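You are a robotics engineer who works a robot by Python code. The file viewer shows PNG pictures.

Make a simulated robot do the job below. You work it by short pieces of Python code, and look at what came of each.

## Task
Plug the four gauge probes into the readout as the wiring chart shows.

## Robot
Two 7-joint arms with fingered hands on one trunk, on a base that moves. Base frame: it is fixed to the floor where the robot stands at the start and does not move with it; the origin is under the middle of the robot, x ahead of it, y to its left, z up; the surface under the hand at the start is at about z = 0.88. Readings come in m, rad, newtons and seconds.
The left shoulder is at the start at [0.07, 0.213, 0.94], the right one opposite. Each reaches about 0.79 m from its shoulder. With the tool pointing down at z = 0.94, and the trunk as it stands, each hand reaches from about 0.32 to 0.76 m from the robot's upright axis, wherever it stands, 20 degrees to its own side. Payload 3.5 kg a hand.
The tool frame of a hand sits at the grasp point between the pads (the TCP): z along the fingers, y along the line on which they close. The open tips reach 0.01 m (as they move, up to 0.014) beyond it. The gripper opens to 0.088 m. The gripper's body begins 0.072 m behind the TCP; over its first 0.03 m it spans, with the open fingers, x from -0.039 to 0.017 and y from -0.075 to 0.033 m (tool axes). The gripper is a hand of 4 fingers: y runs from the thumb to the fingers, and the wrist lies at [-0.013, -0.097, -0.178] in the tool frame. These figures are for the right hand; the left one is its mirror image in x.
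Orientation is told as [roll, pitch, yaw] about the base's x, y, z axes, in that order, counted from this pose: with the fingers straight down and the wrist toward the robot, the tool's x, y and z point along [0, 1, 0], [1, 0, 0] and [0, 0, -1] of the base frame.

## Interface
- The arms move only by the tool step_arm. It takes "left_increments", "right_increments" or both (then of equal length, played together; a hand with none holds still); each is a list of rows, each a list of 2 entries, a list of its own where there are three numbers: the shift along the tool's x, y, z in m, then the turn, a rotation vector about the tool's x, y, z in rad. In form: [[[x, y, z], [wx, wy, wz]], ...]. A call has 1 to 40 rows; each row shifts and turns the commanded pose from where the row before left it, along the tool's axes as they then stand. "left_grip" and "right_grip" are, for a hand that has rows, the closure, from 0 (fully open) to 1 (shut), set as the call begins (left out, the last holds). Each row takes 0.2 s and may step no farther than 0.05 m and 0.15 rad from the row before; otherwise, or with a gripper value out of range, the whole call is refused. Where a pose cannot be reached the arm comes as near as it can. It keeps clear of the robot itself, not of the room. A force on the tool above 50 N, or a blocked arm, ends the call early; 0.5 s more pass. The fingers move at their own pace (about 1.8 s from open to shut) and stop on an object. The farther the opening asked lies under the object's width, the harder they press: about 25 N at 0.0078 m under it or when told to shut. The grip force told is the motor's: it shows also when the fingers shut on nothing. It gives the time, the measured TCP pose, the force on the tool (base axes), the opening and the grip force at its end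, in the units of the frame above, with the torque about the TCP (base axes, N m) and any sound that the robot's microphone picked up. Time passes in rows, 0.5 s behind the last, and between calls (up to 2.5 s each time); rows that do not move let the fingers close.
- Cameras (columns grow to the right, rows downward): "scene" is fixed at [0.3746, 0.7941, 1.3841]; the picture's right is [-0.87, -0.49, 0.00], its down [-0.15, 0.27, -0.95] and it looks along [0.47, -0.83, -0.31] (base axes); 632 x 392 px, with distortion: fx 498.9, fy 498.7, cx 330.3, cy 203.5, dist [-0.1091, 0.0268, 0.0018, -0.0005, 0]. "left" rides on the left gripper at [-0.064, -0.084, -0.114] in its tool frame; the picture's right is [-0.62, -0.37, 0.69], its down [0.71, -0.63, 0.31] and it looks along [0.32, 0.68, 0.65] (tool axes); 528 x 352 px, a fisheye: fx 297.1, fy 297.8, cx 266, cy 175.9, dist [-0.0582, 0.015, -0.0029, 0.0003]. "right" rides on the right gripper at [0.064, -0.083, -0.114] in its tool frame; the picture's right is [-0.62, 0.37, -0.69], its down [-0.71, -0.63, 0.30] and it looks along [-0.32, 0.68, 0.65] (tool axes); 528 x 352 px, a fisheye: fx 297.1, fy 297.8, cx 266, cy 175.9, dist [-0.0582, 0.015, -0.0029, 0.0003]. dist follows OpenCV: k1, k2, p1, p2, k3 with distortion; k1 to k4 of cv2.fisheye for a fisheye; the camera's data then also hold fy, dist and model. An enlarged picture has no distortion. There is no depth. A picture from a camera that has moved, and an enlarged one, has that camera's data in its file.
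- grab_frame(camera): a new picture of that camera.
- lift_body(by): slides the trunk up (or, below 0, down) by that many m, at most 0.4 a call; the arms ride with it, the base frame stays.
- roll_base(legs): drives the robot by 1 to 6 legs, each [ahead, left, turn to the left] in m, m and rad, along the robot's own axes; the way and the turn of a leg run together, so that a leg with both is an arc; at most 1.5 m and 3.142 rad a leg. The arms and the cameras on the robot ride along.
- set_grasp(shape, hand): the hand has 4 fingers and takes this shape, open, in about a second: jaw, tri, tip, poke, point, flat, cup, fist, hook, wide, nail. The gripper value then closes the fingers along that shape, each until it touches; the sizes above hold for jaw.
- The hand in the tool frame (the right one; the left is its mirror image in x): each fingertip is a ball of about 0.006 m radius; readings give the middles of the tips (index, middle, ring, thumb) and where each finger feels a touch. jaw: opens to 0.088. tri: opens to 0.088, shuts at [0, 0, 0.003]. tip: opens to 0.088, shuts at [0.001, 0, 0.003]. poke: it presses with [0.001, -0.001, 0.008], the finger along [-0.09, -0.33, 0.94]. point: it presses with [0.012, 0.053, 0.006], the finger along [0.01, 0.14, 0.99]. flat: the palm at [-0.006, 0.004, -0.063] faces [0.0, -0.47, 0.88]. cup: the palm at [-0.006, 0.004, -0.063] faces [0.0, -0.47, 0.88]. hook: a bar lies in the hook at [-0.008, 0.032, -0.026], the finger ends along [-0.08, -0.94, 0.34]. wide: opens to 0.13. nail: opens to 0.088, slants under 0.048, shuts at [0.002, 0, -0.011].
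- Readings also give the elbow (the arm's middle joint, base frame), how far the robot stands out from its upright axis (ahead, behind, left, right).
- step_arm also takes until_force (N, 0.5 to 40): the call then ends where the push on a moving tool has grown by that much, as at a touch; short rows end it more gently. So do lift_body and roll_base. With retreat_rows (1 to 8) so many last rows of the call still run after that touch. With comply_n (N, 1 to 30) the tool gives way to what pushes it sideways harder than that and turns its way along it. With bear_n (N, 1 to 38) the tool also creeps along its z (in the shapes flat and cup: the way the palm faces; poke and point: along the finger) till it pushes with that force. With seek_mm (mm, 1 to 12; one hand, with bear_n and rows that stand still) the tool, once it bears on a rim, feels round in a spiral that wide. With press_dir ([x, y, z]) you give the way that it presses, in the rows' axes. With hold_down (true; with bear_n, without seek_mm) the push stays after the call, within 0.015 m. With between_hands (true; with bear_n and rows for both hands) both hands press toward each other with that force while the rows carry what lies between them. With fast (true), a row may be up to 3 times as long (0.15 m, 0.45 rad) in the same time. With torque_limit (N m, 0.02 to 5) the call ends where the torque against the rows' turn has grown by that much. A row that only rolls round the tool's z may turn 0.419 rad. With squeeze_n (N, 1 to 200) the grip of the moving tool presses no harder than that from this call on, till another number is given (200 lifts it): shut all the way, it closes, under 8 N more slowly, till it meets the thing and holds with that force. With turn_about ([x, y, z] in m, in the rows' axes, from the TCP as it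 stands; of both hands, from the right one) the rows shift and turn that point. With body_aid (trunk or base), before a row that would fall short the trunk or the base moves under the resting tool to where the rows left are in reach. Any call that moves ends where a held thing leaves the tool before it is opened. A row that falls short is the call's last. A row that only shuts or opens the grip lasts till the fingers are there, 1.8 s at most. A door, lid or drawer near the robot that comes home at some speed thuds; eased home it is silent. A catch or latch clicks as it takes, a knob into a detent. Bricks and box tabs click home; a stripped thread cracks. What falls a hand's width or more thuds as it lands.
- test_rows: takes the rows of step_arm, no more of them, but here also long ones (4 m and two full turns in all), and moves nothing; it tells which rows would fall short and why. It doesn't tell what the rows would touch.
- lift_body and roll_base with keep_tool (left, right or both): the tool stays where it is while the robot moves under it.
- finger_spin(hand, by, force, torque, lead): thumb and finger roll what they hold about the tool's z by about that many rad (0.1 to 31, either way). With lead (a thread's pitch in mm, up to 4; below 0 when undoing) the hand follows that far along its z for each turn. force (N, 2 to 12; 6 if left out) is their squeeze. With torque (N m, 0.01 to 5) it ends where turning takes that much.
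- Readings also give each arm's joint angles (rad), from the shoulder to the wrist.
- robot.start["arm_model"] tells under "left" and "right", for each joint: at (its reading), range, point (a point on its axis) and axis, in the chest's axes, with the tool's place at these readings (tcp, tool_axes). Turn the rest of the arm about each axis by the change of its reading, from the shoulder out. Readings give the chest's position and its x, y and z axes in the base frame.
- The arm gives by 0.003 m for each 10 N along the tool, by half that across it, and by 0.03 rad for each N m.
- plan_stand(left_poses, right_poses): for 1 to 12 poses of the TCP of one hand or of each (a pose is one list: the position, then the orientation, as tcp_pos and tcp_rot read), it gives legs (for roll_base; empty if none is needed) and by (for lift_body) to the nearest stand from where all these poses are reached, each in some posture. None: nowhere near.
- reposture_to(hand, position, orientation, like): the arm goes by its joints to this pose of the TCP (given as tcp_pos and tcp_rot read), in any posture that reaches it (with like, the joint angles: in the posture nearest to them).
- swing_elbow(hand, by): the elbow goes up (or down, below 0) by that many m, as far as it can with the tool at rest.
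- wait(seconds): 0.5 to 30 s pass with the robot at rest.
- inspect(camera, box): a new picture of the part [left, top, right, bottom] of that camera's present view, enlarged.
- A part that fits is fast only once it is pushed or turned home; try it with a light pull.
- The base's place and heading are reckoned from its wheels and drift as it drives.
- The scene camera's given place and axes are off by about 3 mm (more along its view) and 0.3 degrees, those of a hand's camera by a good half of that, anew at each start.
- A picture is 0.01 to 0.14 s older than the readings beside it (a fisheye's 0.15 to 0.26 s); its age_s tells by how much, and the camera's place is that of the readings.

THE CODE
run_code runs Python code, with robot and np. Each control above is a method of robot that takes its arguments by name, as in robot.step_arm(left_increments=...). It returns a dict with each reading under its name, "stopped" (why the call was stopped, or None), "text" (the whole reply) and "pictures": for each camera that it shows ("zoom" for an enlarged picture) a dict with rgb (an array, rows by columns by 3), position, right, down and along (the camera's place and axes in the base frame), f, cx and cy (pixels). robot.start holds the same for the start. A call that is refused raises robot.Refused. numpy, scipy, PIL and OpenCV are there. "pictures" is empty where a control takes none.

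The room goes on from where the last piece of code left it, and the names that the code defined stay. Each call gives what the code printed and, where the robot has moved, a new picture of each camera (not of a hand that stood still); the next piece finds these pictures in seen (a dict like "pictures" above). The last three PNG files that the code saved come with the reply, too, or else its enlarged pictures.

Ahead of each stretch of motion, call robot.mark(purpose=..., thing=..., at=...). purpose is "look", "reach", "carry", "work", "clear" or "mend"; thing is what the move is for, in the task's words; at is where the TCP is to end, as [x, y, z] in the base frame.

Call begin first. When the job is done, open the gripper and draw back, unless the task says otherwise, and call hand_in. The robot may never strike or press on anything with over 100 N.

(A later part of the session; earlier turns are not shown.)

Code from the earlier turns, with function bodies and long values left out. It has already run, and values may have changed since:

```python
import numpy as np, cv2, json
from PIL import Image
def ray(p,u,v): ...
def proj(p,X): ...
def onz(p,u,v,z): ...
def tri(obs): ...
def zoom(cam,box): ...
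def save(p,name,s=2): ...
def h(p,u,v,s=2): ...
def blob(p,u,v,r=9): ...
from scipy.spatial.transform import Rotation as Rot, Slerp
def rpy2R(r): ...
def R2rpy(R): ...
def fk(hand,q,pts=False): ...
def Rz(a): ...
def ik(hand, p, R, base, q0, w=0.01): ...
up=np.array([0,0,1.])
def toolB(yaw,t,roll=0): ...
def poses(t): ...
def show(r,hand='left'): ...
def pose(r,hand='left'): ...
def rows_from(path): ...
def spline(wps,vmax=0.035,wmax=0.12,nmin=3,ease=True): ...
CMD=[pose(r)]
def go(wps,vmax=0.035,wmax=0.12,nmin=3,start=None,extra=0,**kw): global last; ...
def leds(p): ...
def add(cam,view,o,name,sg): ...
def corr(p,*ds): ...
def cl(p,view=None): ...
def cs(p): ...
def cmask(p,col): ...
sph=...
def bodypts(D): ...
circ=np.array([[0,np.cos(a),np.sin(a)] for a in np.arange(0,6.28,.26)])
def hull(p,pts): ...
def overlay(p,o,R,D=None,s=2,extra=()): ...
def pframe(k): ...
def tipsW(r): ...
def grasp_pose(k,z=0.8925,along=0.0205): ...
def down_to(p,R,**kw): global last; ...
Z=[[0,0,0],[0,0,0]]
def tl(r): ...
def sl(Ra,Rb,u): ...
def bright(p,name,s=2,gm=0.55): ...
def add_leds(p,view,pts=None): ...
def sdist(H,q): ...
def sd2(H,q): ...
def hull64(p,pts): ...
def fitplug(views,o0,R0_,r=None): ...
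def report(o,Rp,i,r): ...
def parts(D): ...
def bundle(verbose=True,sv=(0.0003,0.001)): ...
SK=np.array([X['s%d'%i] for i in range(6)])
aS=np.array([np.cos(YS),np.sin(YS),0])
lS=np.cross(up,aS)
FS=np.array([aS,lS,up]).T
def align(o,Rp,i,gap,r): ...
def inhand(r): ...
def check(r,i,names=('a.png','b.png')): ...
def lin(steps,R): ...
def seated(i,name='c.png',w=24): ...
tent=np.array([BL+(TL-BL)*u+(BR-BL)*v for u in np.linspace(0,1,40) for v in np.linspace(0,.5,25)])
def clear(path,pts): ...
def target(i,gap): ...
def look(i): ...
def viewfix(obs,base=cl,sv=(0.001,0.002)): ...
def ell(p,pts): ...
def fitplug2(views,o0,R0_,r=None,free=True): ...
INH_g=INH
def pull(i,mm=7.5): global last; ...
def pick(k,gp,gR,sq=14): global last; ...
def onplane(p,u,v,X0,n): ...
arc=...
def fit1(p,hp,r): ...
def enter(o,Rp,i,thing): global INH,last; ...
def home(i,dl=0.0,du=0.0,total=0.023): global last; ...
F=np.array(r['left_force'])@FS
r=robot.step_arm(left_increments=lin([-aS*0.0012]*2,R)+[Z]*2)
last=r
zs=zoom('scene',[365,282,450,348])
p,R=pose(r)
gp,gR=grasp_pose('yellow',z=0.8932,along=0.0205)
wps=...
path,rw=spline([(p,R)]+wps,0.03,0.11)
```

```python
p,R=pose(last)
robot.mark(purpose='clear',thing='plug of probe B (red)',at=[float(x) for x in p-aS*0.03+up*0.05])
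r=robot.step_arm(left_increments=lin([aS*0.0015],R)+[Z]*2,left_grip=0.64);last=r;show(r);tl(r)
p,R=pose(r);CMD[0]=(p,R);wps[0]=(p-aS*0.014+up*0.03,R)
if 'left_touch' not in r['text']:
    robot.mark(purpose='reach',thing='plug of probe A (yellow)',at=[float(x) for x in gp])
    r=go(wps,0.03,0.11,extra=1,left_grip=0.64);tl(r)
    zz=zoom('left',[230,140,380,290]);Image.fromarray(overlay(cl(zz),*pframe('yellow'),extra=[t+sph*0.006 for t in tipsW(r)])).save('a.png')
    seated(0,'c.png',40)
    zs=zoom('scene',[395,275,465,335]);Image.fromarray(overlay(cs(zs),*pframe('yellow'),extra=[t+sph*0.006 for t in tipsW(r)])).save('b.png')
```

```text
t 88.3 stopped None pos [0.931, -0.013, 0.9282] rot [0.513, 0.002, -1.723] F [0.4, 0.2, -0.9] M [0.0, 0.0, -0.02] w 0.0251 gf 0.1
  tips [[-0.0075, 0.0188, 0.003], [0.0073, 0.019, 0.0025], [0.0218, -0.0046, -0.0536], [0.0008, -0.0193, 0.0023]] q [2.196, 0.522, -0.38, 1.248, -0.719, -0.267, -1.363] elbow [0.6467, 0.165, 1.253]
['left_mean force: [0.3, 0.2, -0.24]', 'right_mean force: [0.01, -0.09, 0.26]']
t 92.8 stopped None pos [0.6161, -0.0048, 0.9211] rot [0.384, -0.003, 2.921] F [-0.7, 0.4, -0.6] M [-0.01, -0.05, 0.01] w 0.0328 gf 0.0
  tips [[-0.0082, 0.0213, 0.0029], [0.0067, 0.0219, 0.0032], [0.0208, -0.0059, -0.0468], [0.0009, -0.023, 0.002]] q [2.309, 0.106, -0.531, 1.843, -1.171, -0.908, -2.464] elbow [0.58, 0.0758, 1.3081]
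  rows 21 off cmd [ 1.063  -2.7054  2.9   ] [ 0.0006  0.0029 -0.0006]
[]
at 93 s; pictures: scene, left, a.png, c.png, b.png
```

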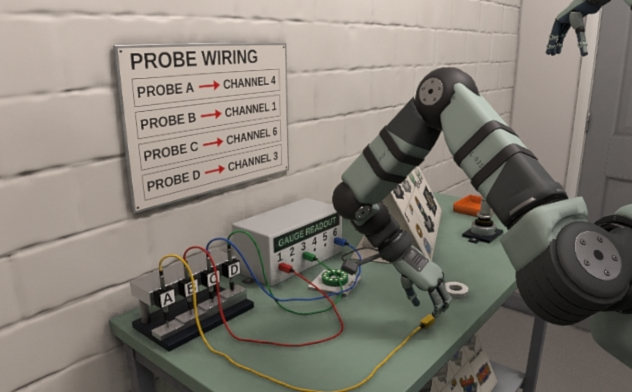

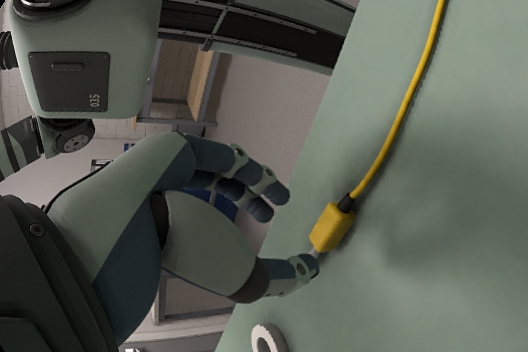

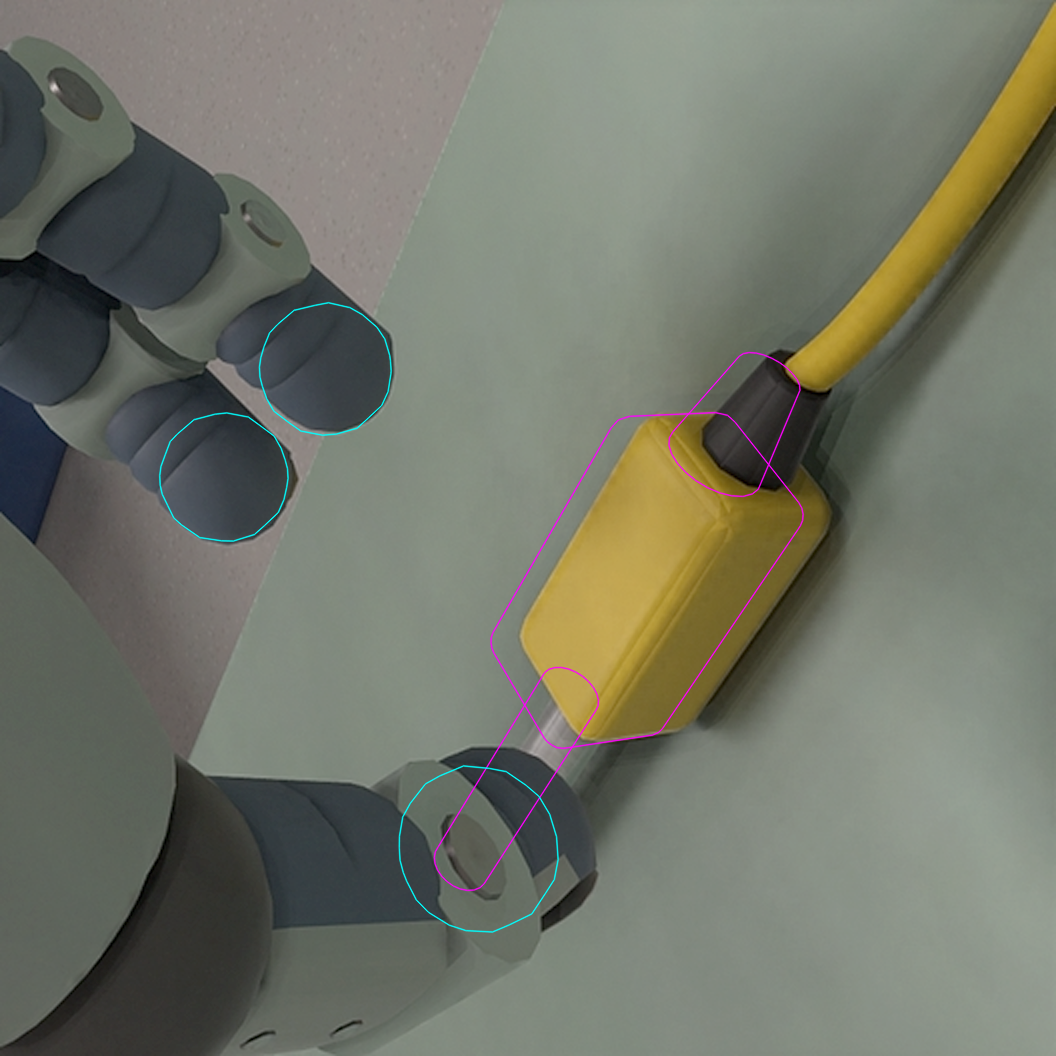

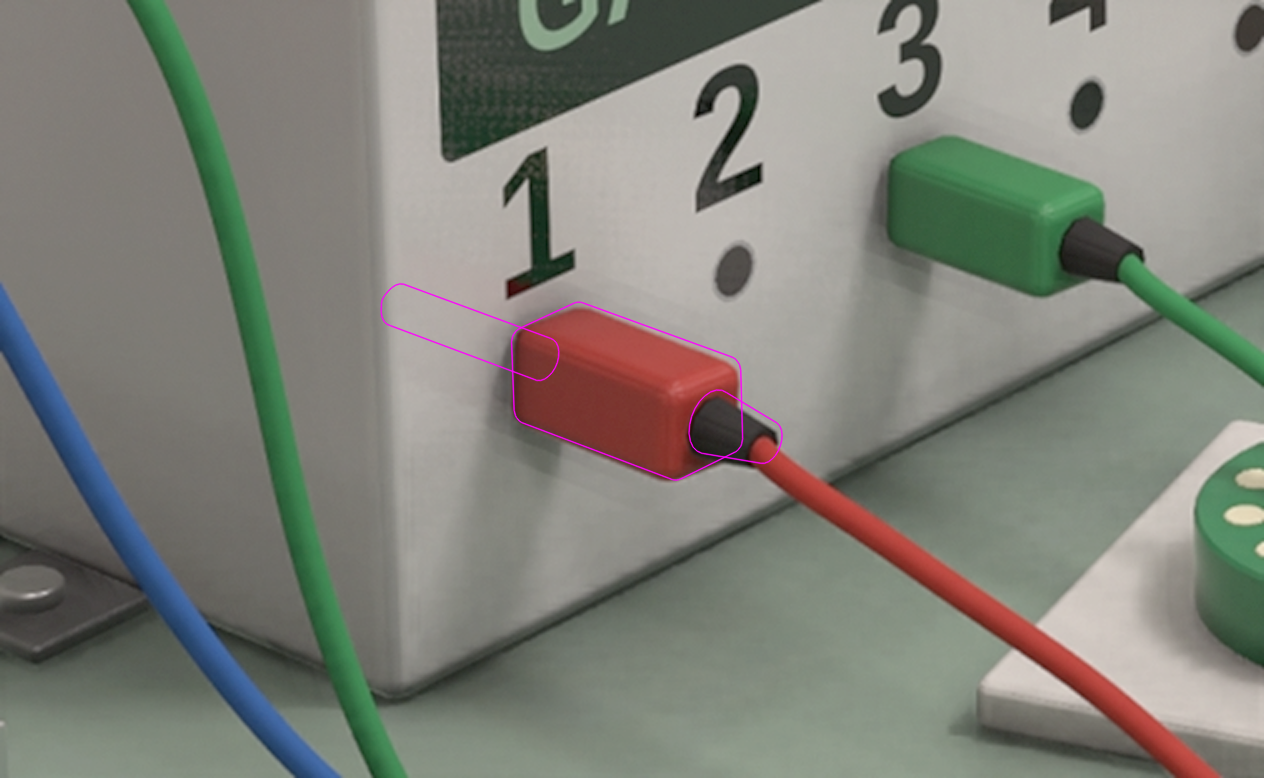

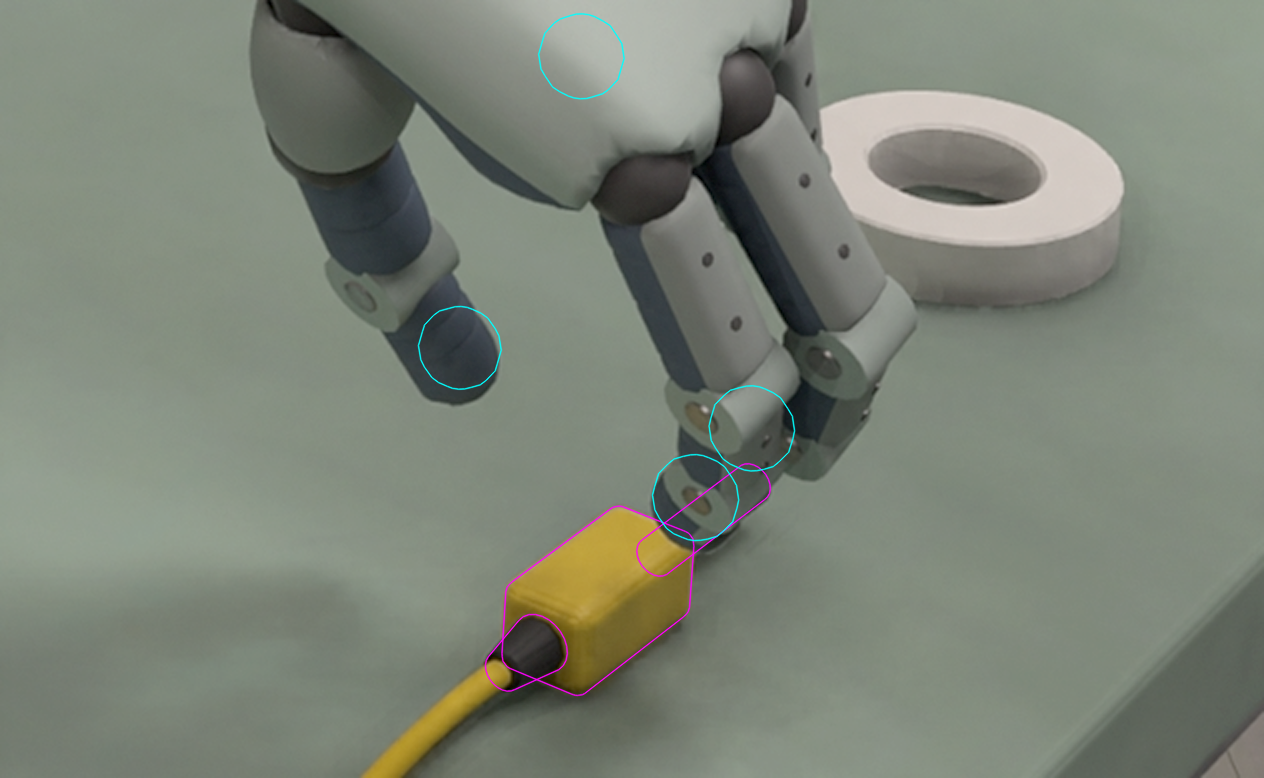

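```python
gp,gR=grasp_pose('yellow',z=0.8934,along=0.0202)
r=pick('yellow',gp,gR)
bright(zoom('left',[235,195,335,305]),'b.png')
```

```text
t 94.9 stopped None pos [0.6133, 0.0012, 0.8925] rot [0.384, -0.001, 2.921] F [0.1, -0.2, 0.3] M [0.02, 0.01, 0.02] w 0.0328 gf 0.1
  tips [[-0.0082, 0.0213, 0.0029], [0.0067, 0.0219, 0.0032], [0.0208, -0.0059, -0.0468], [0.0009, -0.023, 0.002]] q [2.234, 0.096, -0.539, 1.854, -1.145, -0.843, -2.536] elbow [0.5888, 0.0634, 1.2872]
  off [-1.8025  3.0019 -0.9   ] [ 0.0002  0.001  -0.0006]
[]
t 96.6 stopped None pos [0.6163, -0.0012, 0.8943] rot [0.384, -0.001, 2.921] F [1.1, 0.0, 0.6] M [0.0, 0.04, 0.02] w 0.0129 gf 14.2
  tips [[-0.0083, 0.0096, 0.0035], [0.0078, 0.0088, 0.0026], [0.0208, -0.0059, -0.0468], [-0.0005, -0.0158, 0.0016]] q [2.236, 0.101, -0.534, 1.841, -1.147, -0.848, -2.524] elbow [0.5913, 0.0656, 1.2907]
['left_mean force: [-0.02, 0.17, 0.23]', 'left_touch: [[-0.0078, 0.0051, 0.0029], [0.0066, 0.0046, 0.0032], -, [-0.001, -0.0109, 0.0011]]', 'right_mean force: [0.09, -0.28, 0.05]']
[[12.9613 -8.5652  1.237 ]
 [27.5521 -7.7671  8.1022]
 [21.1073  6.9874 58.76  ]
 [19.4965 16.8355  5.8953]]
at 97 s; pictures: scene, left, a.png, b.png
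```

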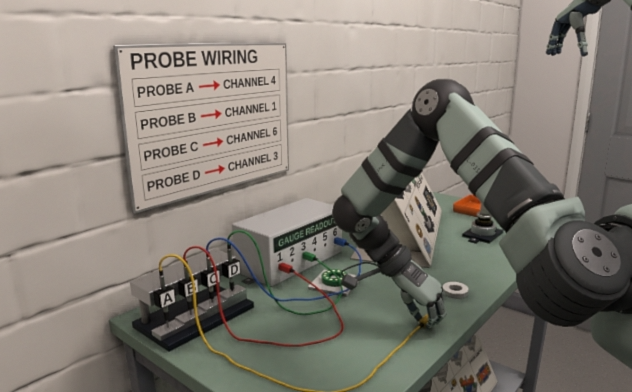

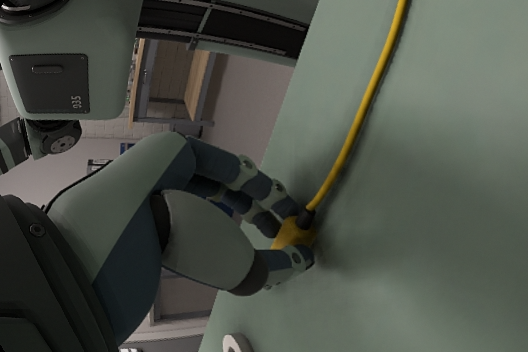

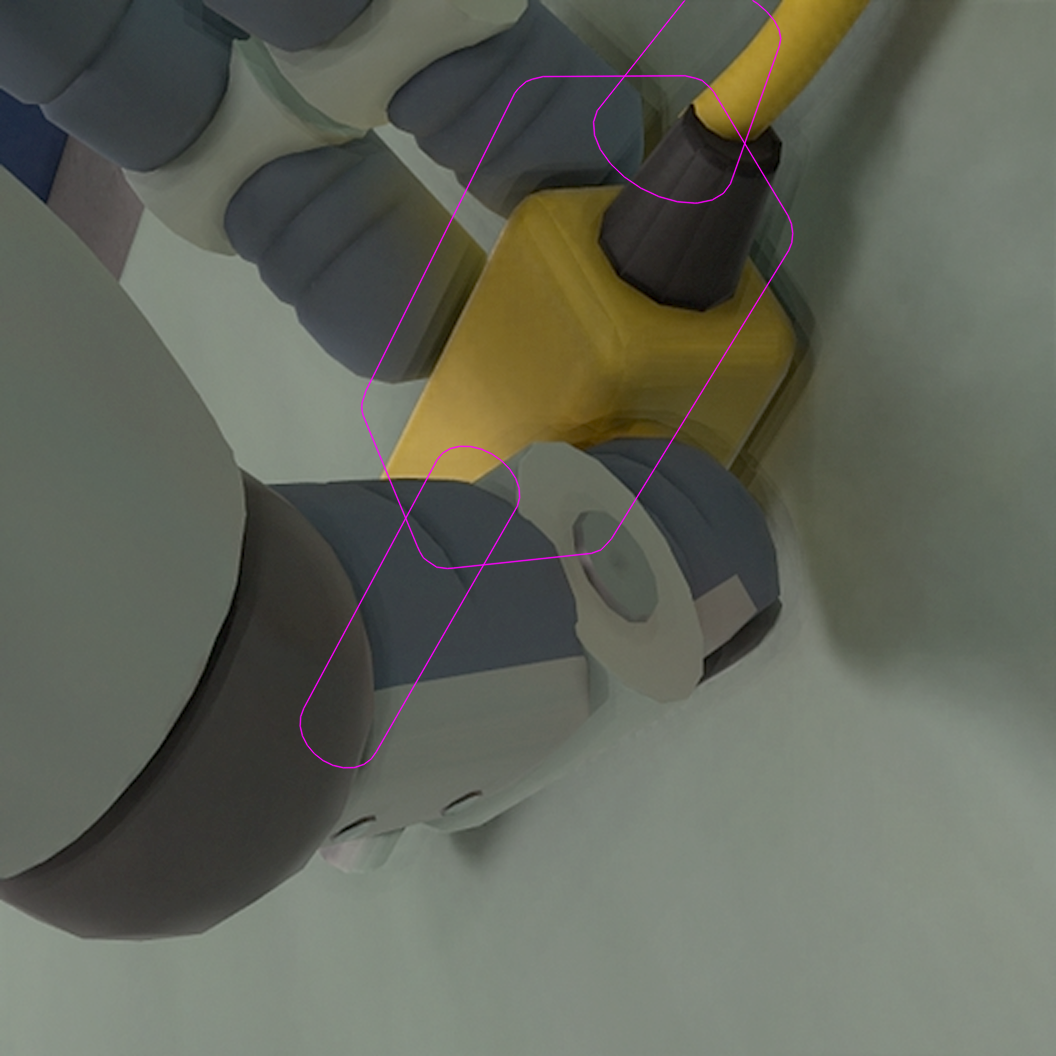

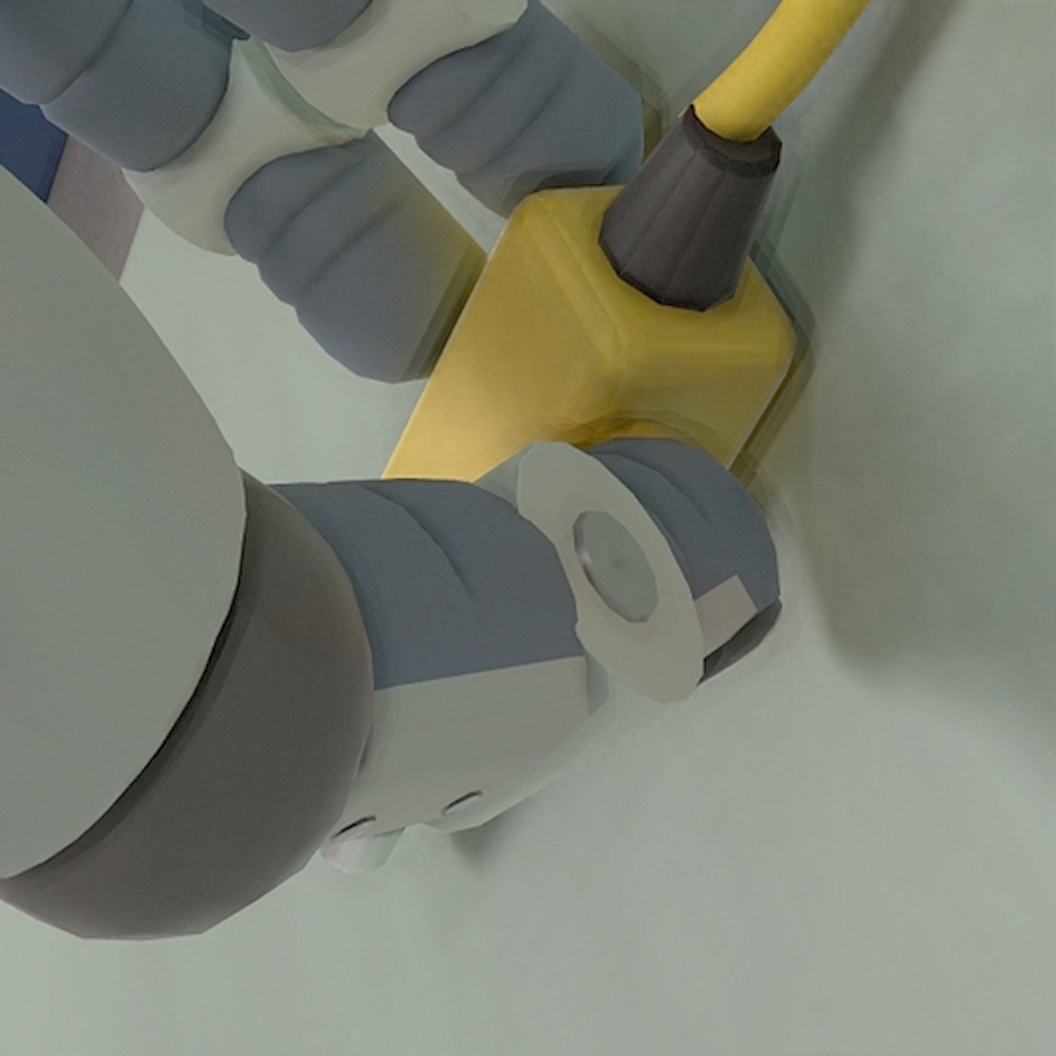

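```python
zh=zoom('left',[235,195,335,305]);pH=cl(zh)
hp={0:[(560,188),(610,186),(525,197),(508,222),(485,265),(440,358),(385,472),(755,265),(782,305),(794,342),(786,372),(762,413),(730,465)],
    1:[(320,850),(335,867),(358,872),(382,864),(400,832)],2:[(692,105),(650,158),(612,205),(781,150),(768,190),(752,240)]}
INH=INH_g
o,Rp=fit1(pH,hp,last);p,R=pose(last);INH=(R.T@(o-p),R.T@Rp);print(INH,(tipsW(last)-o)@Rp*1000)
pre,RS4=target(3,0.013);print(pre,R2rpy(RS4))
wps=[(p+[0.001,0.002,0.045],sl(R,RS4,0.06)),(np.array([0.68,-0.045,1.0]),sl(R,RS4,0.45)),(np.array([0.795,-0.103,0.995]),sl(R,RS4,0.93)),(pre-aS*0.014-lS*0.002+up*0.02,RS4),(pre,RS4)]
path,rw=spline([(p,R)]+wps,0.024,0.1);t_=robot.test_rows(left_increments=rw+lin([aS*0.048],RS4))['text'];print(len(rw),t_,clear(path,tent))
if t_.startswith('every') and clear(path,tent)[0]>0.03 and np.linalg.norm(INH[0]-INH_g[0])<0.008:
    robot.mark(purpose='carry',thing='plug of probe A (yellow) to channel 4',at=[float(x) for x in pre])
    r=robot.step_arm(left_increments=rw+[Z]*2);last=r;show(r);tl(r);print((pose(r)[0]-pre)@FS*1000)
    zh,zs=look(3);zw=zoom('left',[235,130,420,351]);bright(zw,'c.png')
```

```text
rms 0.4338764286104278
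(array([-0.0201, -0.003 , -0.0012]), array([[ 0.9241,  0.012 ,  0.3819],
       [ 0.0005, -0.9995,  0.0302],
       [ 0.3821, -0.0277, -0.9237]])) [[ 12.6779 -12.5356   0.5027]
 [ 27.2121 -11.5177   7.4583]
 [ 20.3436   4.7023  57.61  ]
 [ 19.1475  12.9991   4.4687]]
[ 0.8648 -0.1204  0.929 ] [ 0.392  -0.     -1.7437]
23 every row is in reach
left fingertips at the last pose, as now bent (base frame): [[0.904, -0.136, 0.923], [0.917, -0.138, 0.929], [0.913, -0.122, 0.981], [0.914, -0.114, 0.927]] (np.float64(0.076), 18, 4)
t 102.0 stopped None pos [0.865, -0.1173, 0.929] rot [0.4, -0.002, -1.744] F [0.6, -0.2, -0.1] M [0.01, 0.01, 0.0] w 0.0094 gf 13.6
  tips [[-0.0075, 0.0094, 0.0033], [0.0077, 0.0092, 0.0026], [0.0223, -0.0036, -0.055], [0.0, -0.0131, 0.0026]] q [2.185, 0.284, -0.284, 1.325, -0.648, -0.232, -1.145] elbow [0.6211, 0.0982, 1.2668]
['left_mean force: [-0.2, 0.15, -0.26]', 'left_touch: [[-0.0079, 0.0052, 0.0022], [0.0085, 0.0048, 0.0035], -, [0.0011, -0.0092, 0.0017]]', 'right_mean force: [-0.3, 0.11, 0.25]']
[-0.3441  3.0817 -0.0492]
at 102 s; pictures: scene, left, a.png, b.png, c.png
```

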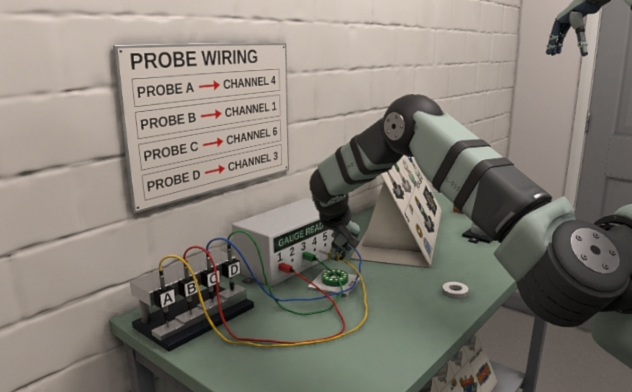

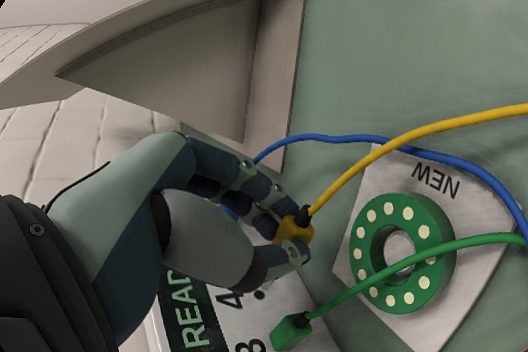

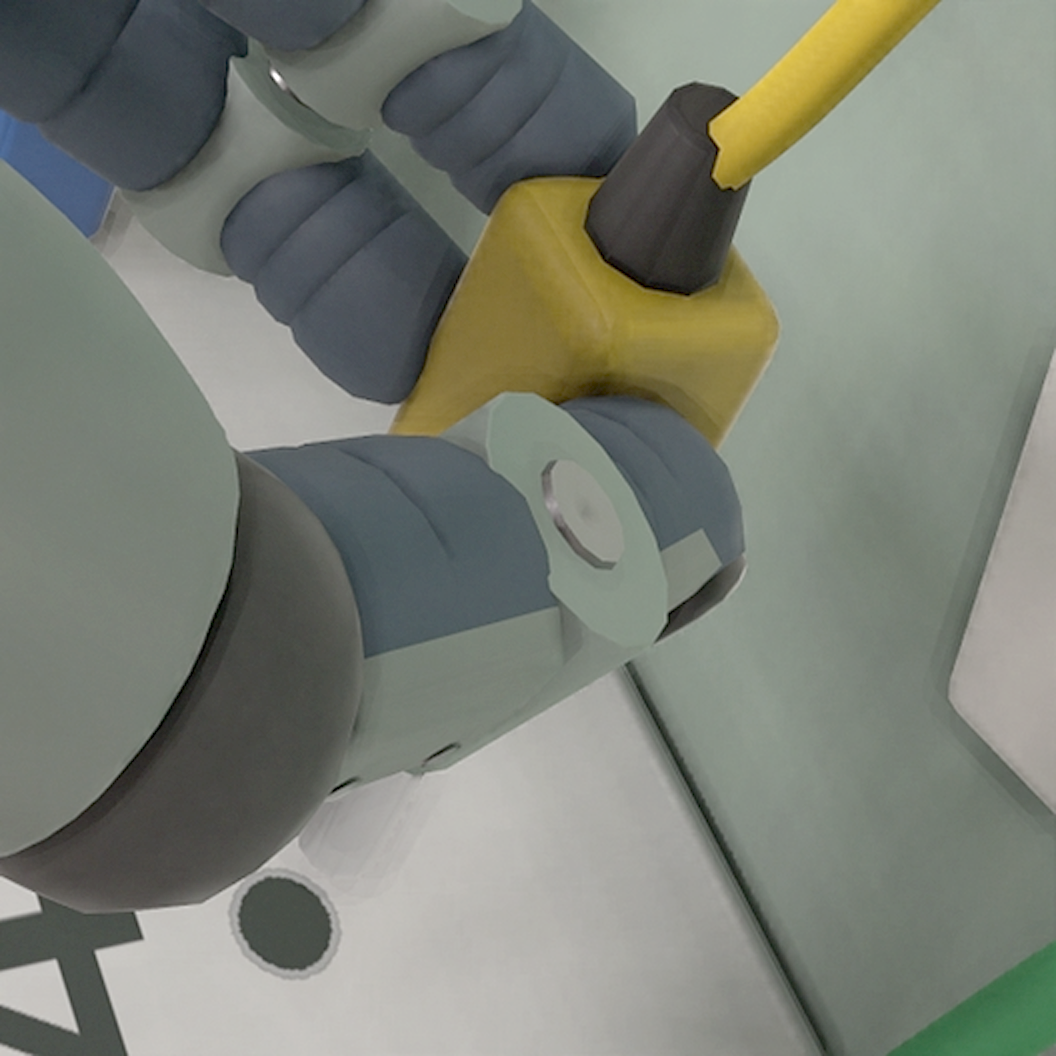

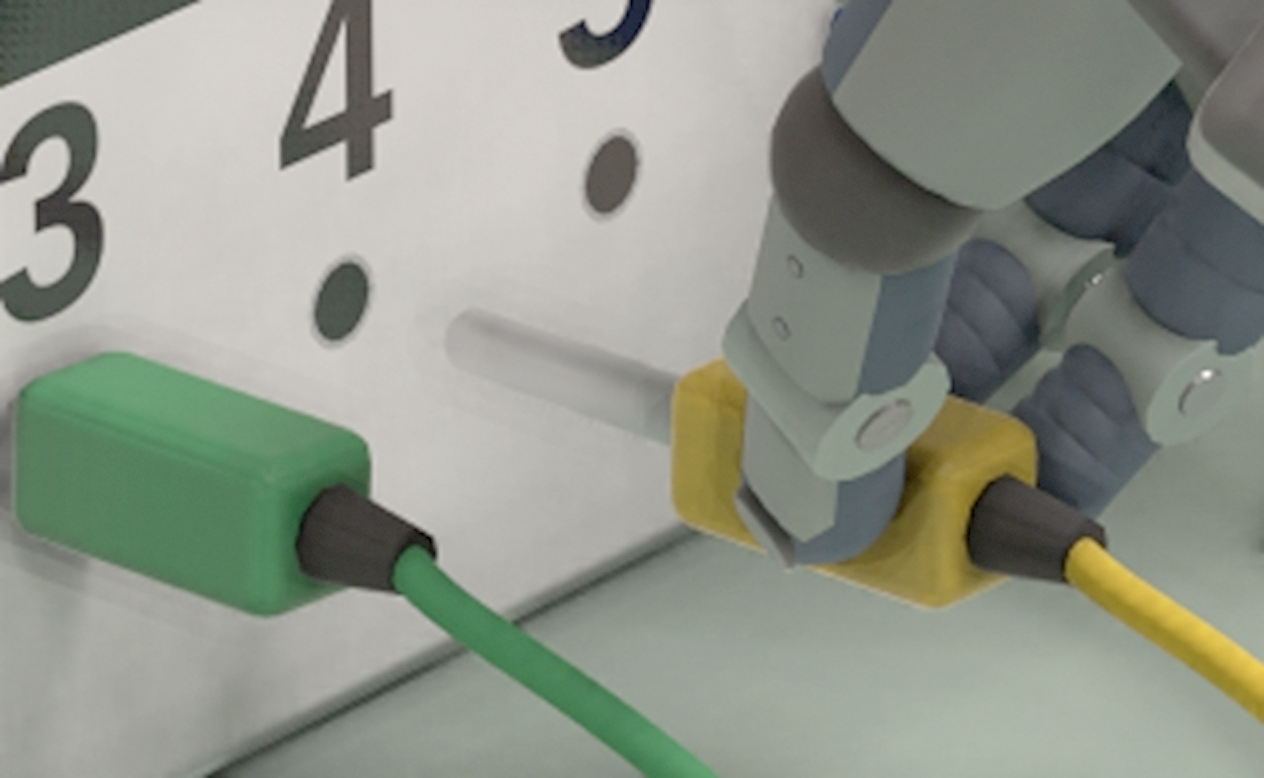

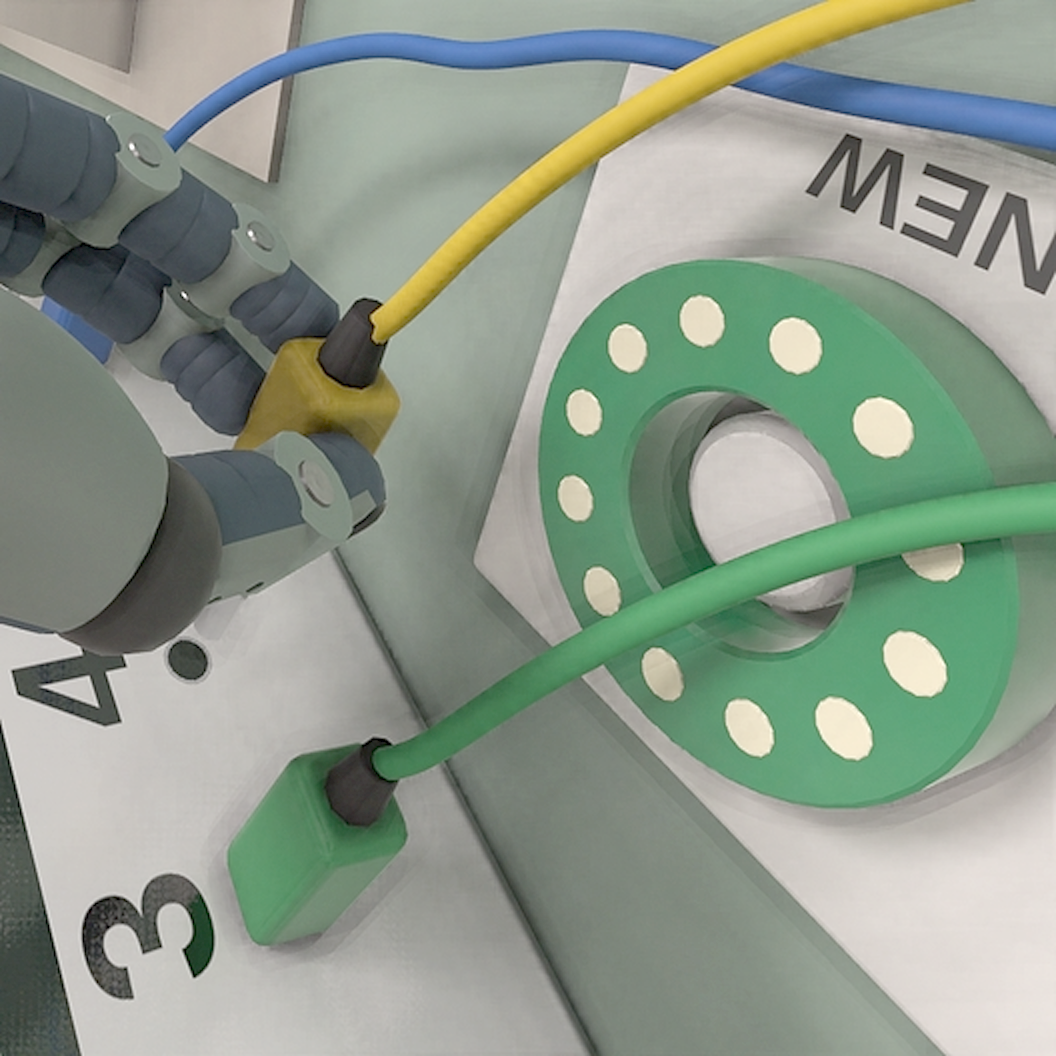

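```python
ims=[zh['rgb']]
for k in range(2):
    r=robot.wait(seconds=0.5);last=r;print(r['t'],r['left_grip_force'],r['left_fingertips'])
    ims.append(zoom('left',[235,195,335,305])['rgb'])
zh,zs=look(3)
bright({'rgb':np.hstack(ims)},'c.png',s=1)
```

```text
102.6 13.6 [[-0.0083, 0.0084, 0.0025], [0.0077, 0.0092, 0.0026], [0.0223, -0.0036, -0.055], [0.0, -0.0131, 0.0026]]
103.1 14.5 [[-0.0083, 0.0084, 0.0025], [0.0077, 0.0092, 0.0026], [0.0223, -0.0036, -0.055], [0.0, -0.0131, 0.0026]]
at 103 s; pictures: scene, a.png, b.png, c.png
```

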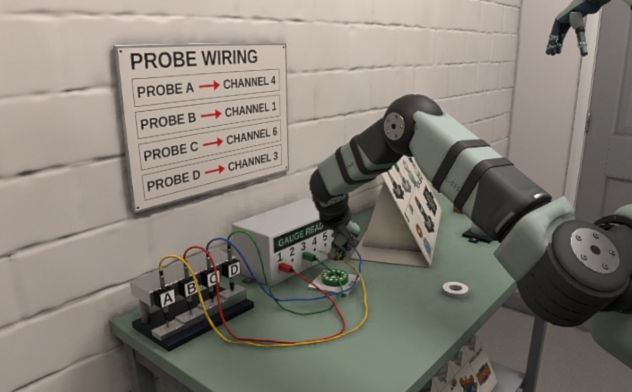

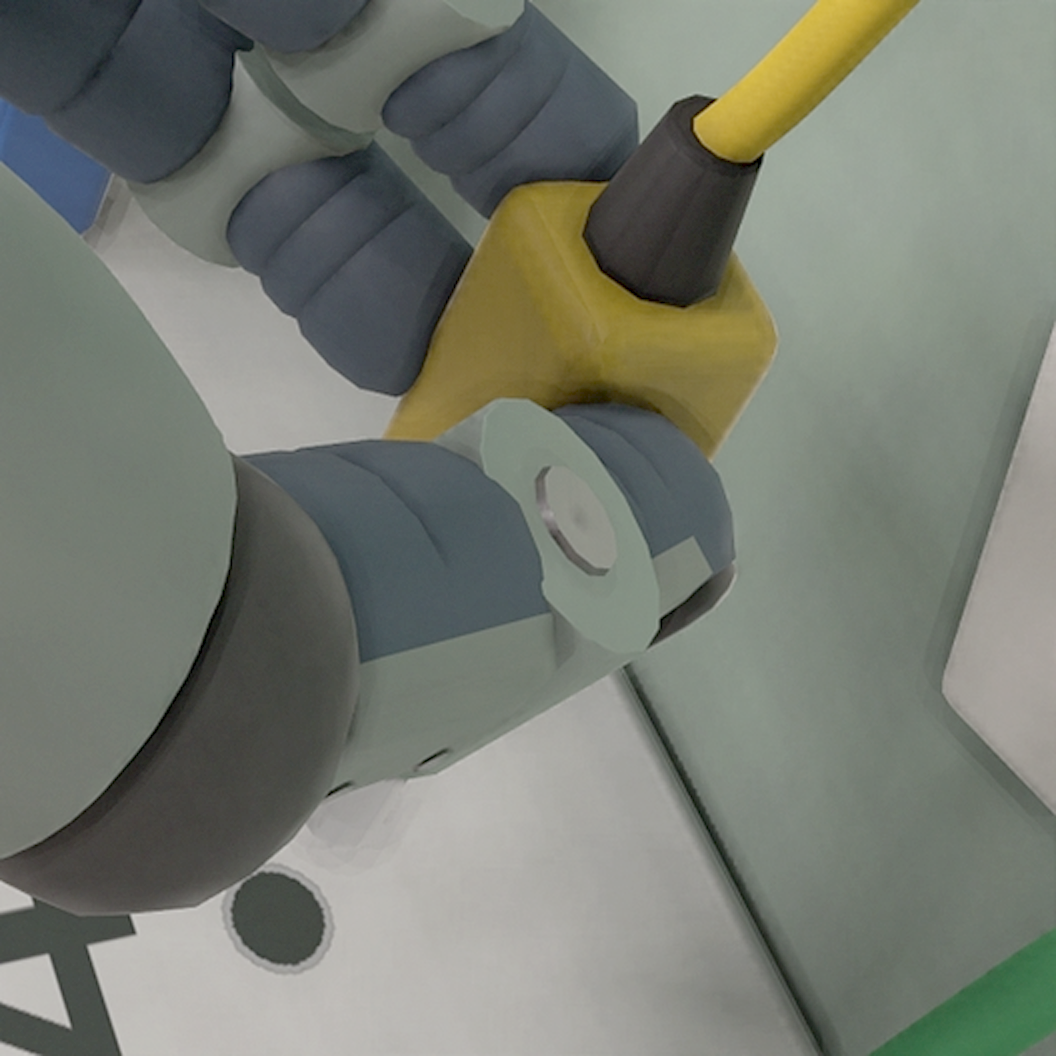

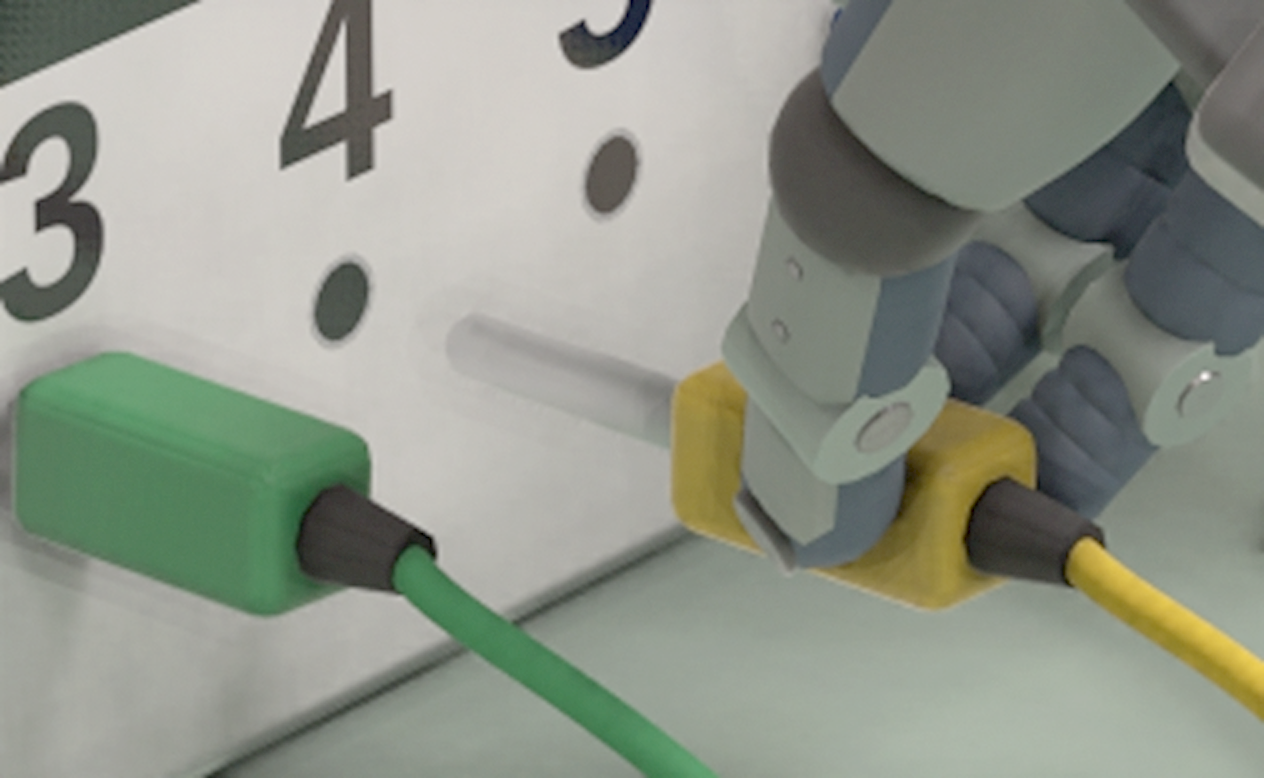

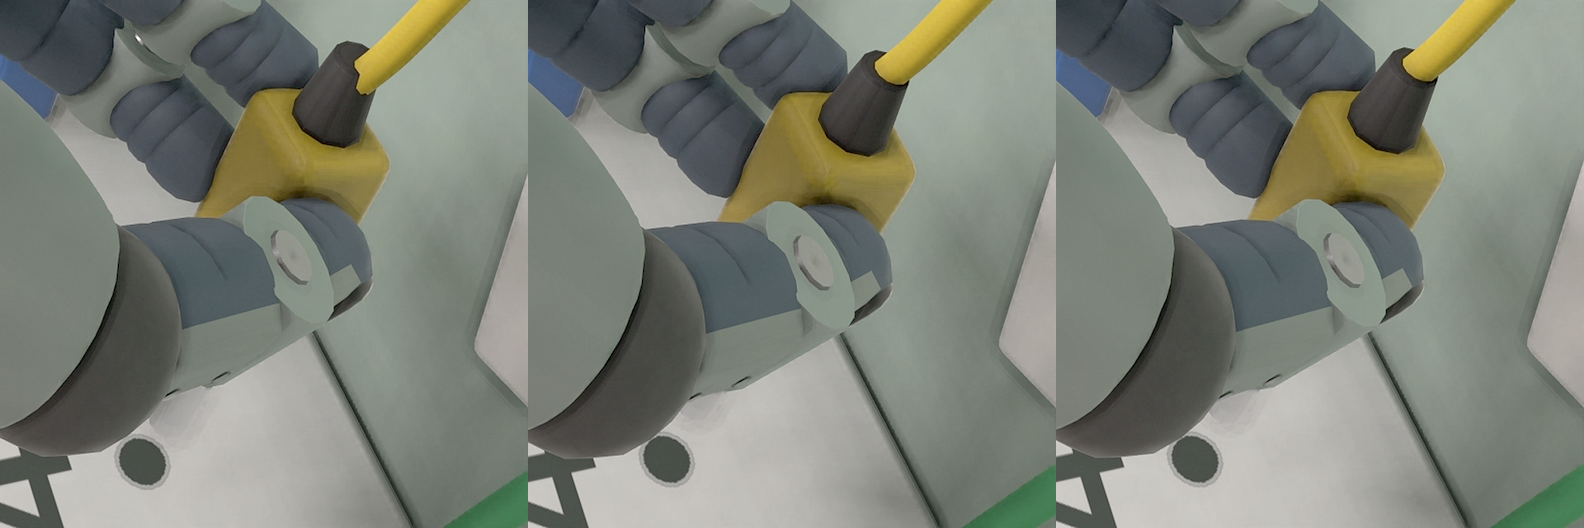

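```python
d=viewfix([(h(zh,278,918),SK[3])])
ds=viewfix([(blob(*h(zs,342,300),r=28),SK[3]),(blob(*h(zs,611,174),r=28),SK[4])],base=cs,sv=(0.001,0.0002))
pH=corr(cl(zh),d);pS=corr(cs(zs),ds)
hp={0:[(550,181),(598,182),(515,187),(497,212),(470,262),(432,340),(386,435),(738,258),(765,303),(777,340),(770,368),(745,407),(712,456)],
    1:[(308,825),(322,842),(345,846),(365,836),(385,808)],
    2:[(697,96),(675,104),(640,150),(600,200),(763,165),(748,205),(735,240)]}
sp={0:[(672,410),(671,460),(674,505),(690,528),(740,547),(682,382),(712,365),(830,580),(890,600),(932,610),(980,593),(960,402),(1000,414),(1028,428),(1037,460)],
    1:[(500,323),(570,347),(640,370),(480,385),(560,412),(630,436),(447,348),(454,327),(474,315)],
    2:[(1030,488),(1070,513),(1100,528),(1010,576),(1060,583)]}
for w in ([50,50,50],[1.5,1.5,2]):
    o,Rp=fitplug2([(pH,hp,[1,2.5,2]),(pS,sp,w)],*inhand(last));tip=report(o,Rp,3,last)
ex=[SK[3]+circ@FS.T*0.0036]
Image.fromarray(overlay(pH,o,Rp,extra=ex)).save('a.png');Image.fromarray(overlay(pS,o,Rp,extra=ex)).save('b.png')
```

```text
viewfix [-0.1815 -0.0097 -0.0007  0.0073 -0.1407  0.0601] res [-0.01 -0.  ]
viewfix [-0.1083 -0.2041  0.0759  0.0113 -0.0089 -0.0018] res [ 0.15  0.05 -0.16 -0.06]
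rms 0.33 scene shift px [-0.0073  0.0351]
[ 0.2 -0.9 -0.  -0.   0.7  0.1 -0.9 -0.1  0.9 -0.7  0.6  0.4 -0.6 -0.2
  0.4 -0.1 -0.7 -0.3  0.6  0.6  0.1 -0.1  0.2  0.  -0.1  0.  -0.  -0.
  0.   0.  -0.1 -0.   0.1  0.1  0.   0.  -0.   0.  -0.   0.  -0.1 -0.1
 -0.1  0.   0.   0.   0.  -0.  -0.  -0.  -0.1 -0.   0.   0. ]
tip rel socket (a,l,u) mm [-14.0139   0.4613   0.3583] axis [ 0.9997 -0.0239 -0.0008] rot [ 3.1888  0.0086 -1.3709]
tips in plug frame [[ 13.2991  -9.983    1.026 ]
 [ 28.097  -10.0725   7.1632]
 [ 18.8745   5.8738  65.0892]
 [ 20.4655  11.8406   2.9026]]
rms 0.57 scene shift px [0.257  1.4513]
[ 0.6 -0.9  0.3 -0.1  0.7  0.2 -0.6 -0.2  0.3 -1.1  0.9  0.7 -0.3  0.
  0.6 -0.  -0.8 -0.6  0.5  0.5 -0.  -0.1  0.4  0.2  0.  -0.   0.  -1.3
 -0.2  0.3 -1.   0.   0.9  0.7 -0.7 -0.5  0.6  1.  -0.   0.1 -0.6 -0.8
 -0.6 -0.2 -0.3 -0.3  0.1  0.8 -0.  -0.4 -1.1 -0.5 -0.3 -0.4]
tip rel socket (a,l,u) mm [-13.8733   0.4114   0.1565] axis [ 0.9998 -0.0222 -0.0018] rot [ 1.9703  0.0806 -1.2752]
tips in plug frame [[ 13.1399  -9.8521   0.9527]
 [ 27.931  -10.0966   7.1018]
 [ 18.6728   4.6288  65.3444]
 [ 20.3397  11.9149   3.3006]]
at 103 s; pictures: a.png, b.png
```

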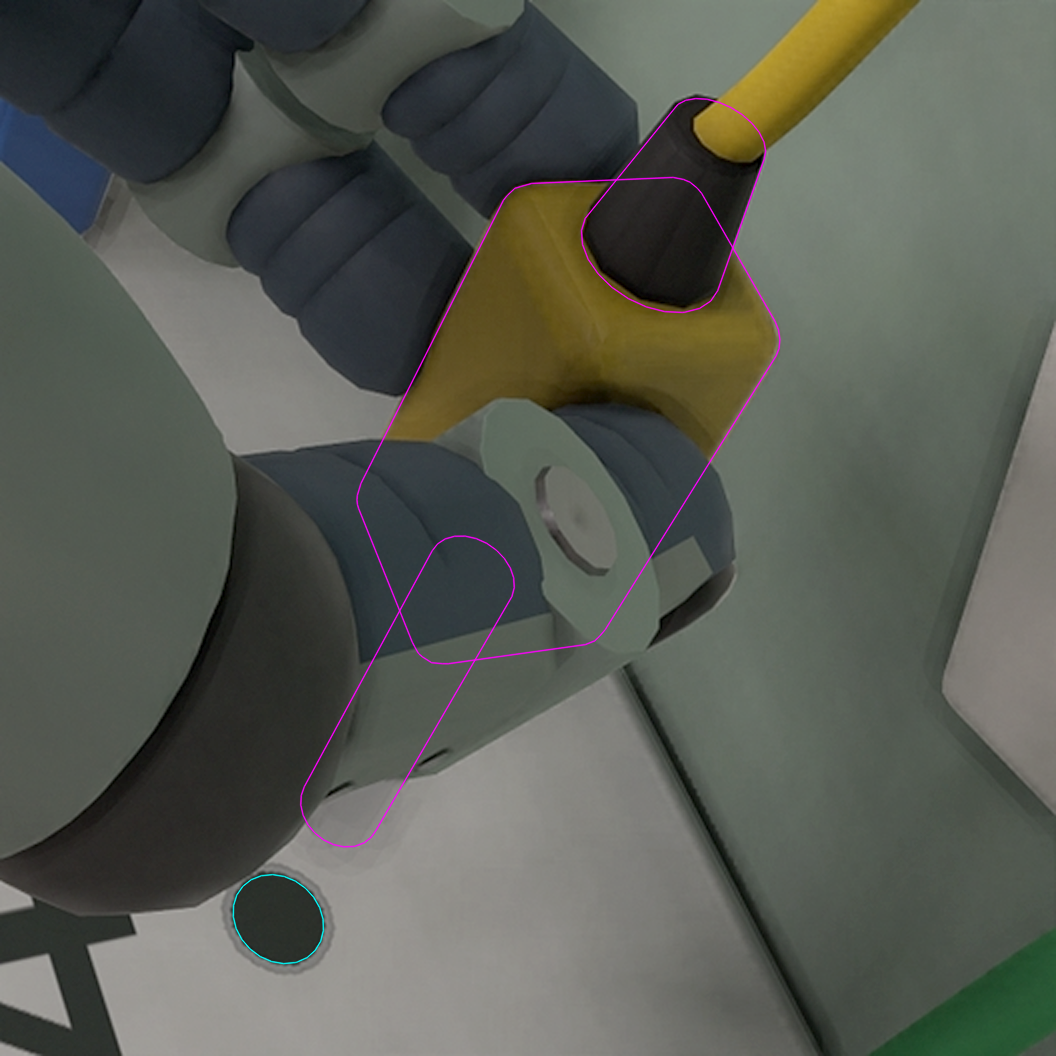

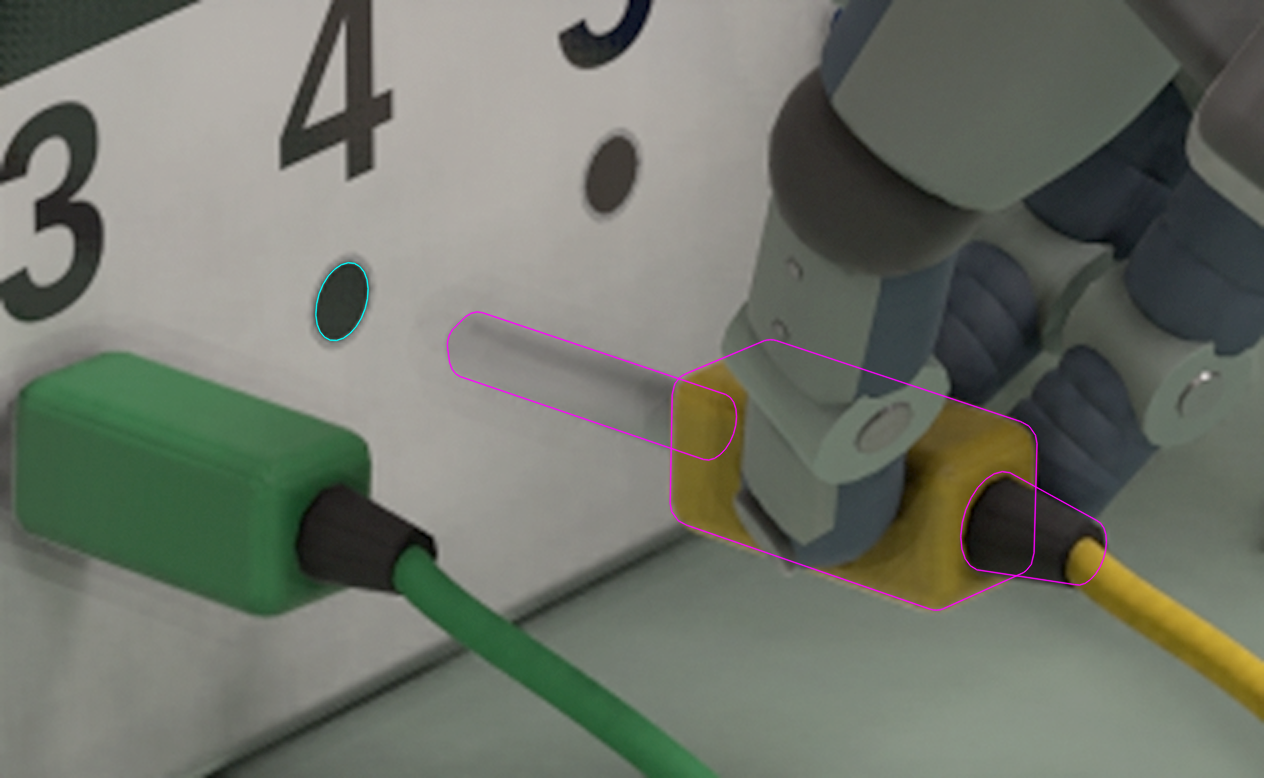

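```python
enter(o,Rp,3,'plug of probe A (yellow) into channel 4')
```

```text
[10.3786 -1.5756 -0.2502]
t 104.6 stopped None pos [0.8742, -0.1211, 0.9292] rot [0.394, 0.0, -1.725] F [-0.7, 0.0, 0.6] M [-0.03, 0.02, 0.01] w 0.0093 gf 13.5
  tips [[-0.0083, 0.0084, 0.0025], [0.0071, 0.0094, 0.0025], [0.0223, -0.0036, -0.055], [0.0002, -0.014, 0.0017]] q [2.157, 0.29, -0.269, 1.265, -0.634, -0.255, -1.114] elbow [0.6235, 0.0971, 1.261]
  rows 6 off cmd [-0.851  -0.5571  0.5502] [ 0.0029  0.0054 -0.0032]
tip [-4.2747 -0.8527  0.2473] [ 1.     -0.0032 -0.0058]
t 106.8 stopped None pos [0.8895, -0.1244, 0.9274] rot [0.396, -0.002, -1.726] F [-4.4, -0.1, -0.3] M [0.02, 0.03, -0.01] w 0.0093 gf 13.6
  tips [[-0.0083, 0.0084, 0.0025], [0.0062, 0.0088, 0.003], [0.0223, -0.0036, -0.055], [-0.0011, -0.0139, 0.0022]] q [2.096, 0.321, -0.243, 1.134, -0.641, -0.319, -1.086] elbow [0.6327, 0.0996, 1.243]
['left_touch: [[-0.0078, 0.005, 0.0027], [0.0057, 0.0051, 0.0026], -, [-0.0008, -0.0107, 0.0027]]']
F [-4.3167 -0.8578 -0.3   ]
tip rel socket (a,l,u) mm [11.3793 -1.5278 -1.4482] axis [ 1.     -0.0042 -0.0038] rot [ 1.9672  0.2129 -0.2462]
tips in plug frame [[13.1399 -9.8521  0.9527]
 [26.6964 -9.7591  6.1365]
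 [18.6728  4.6288 65.3444]
 [19.1531 12.6857  3.2128]]
at 107 s; pictures: scene, left, a.png, b.png
```

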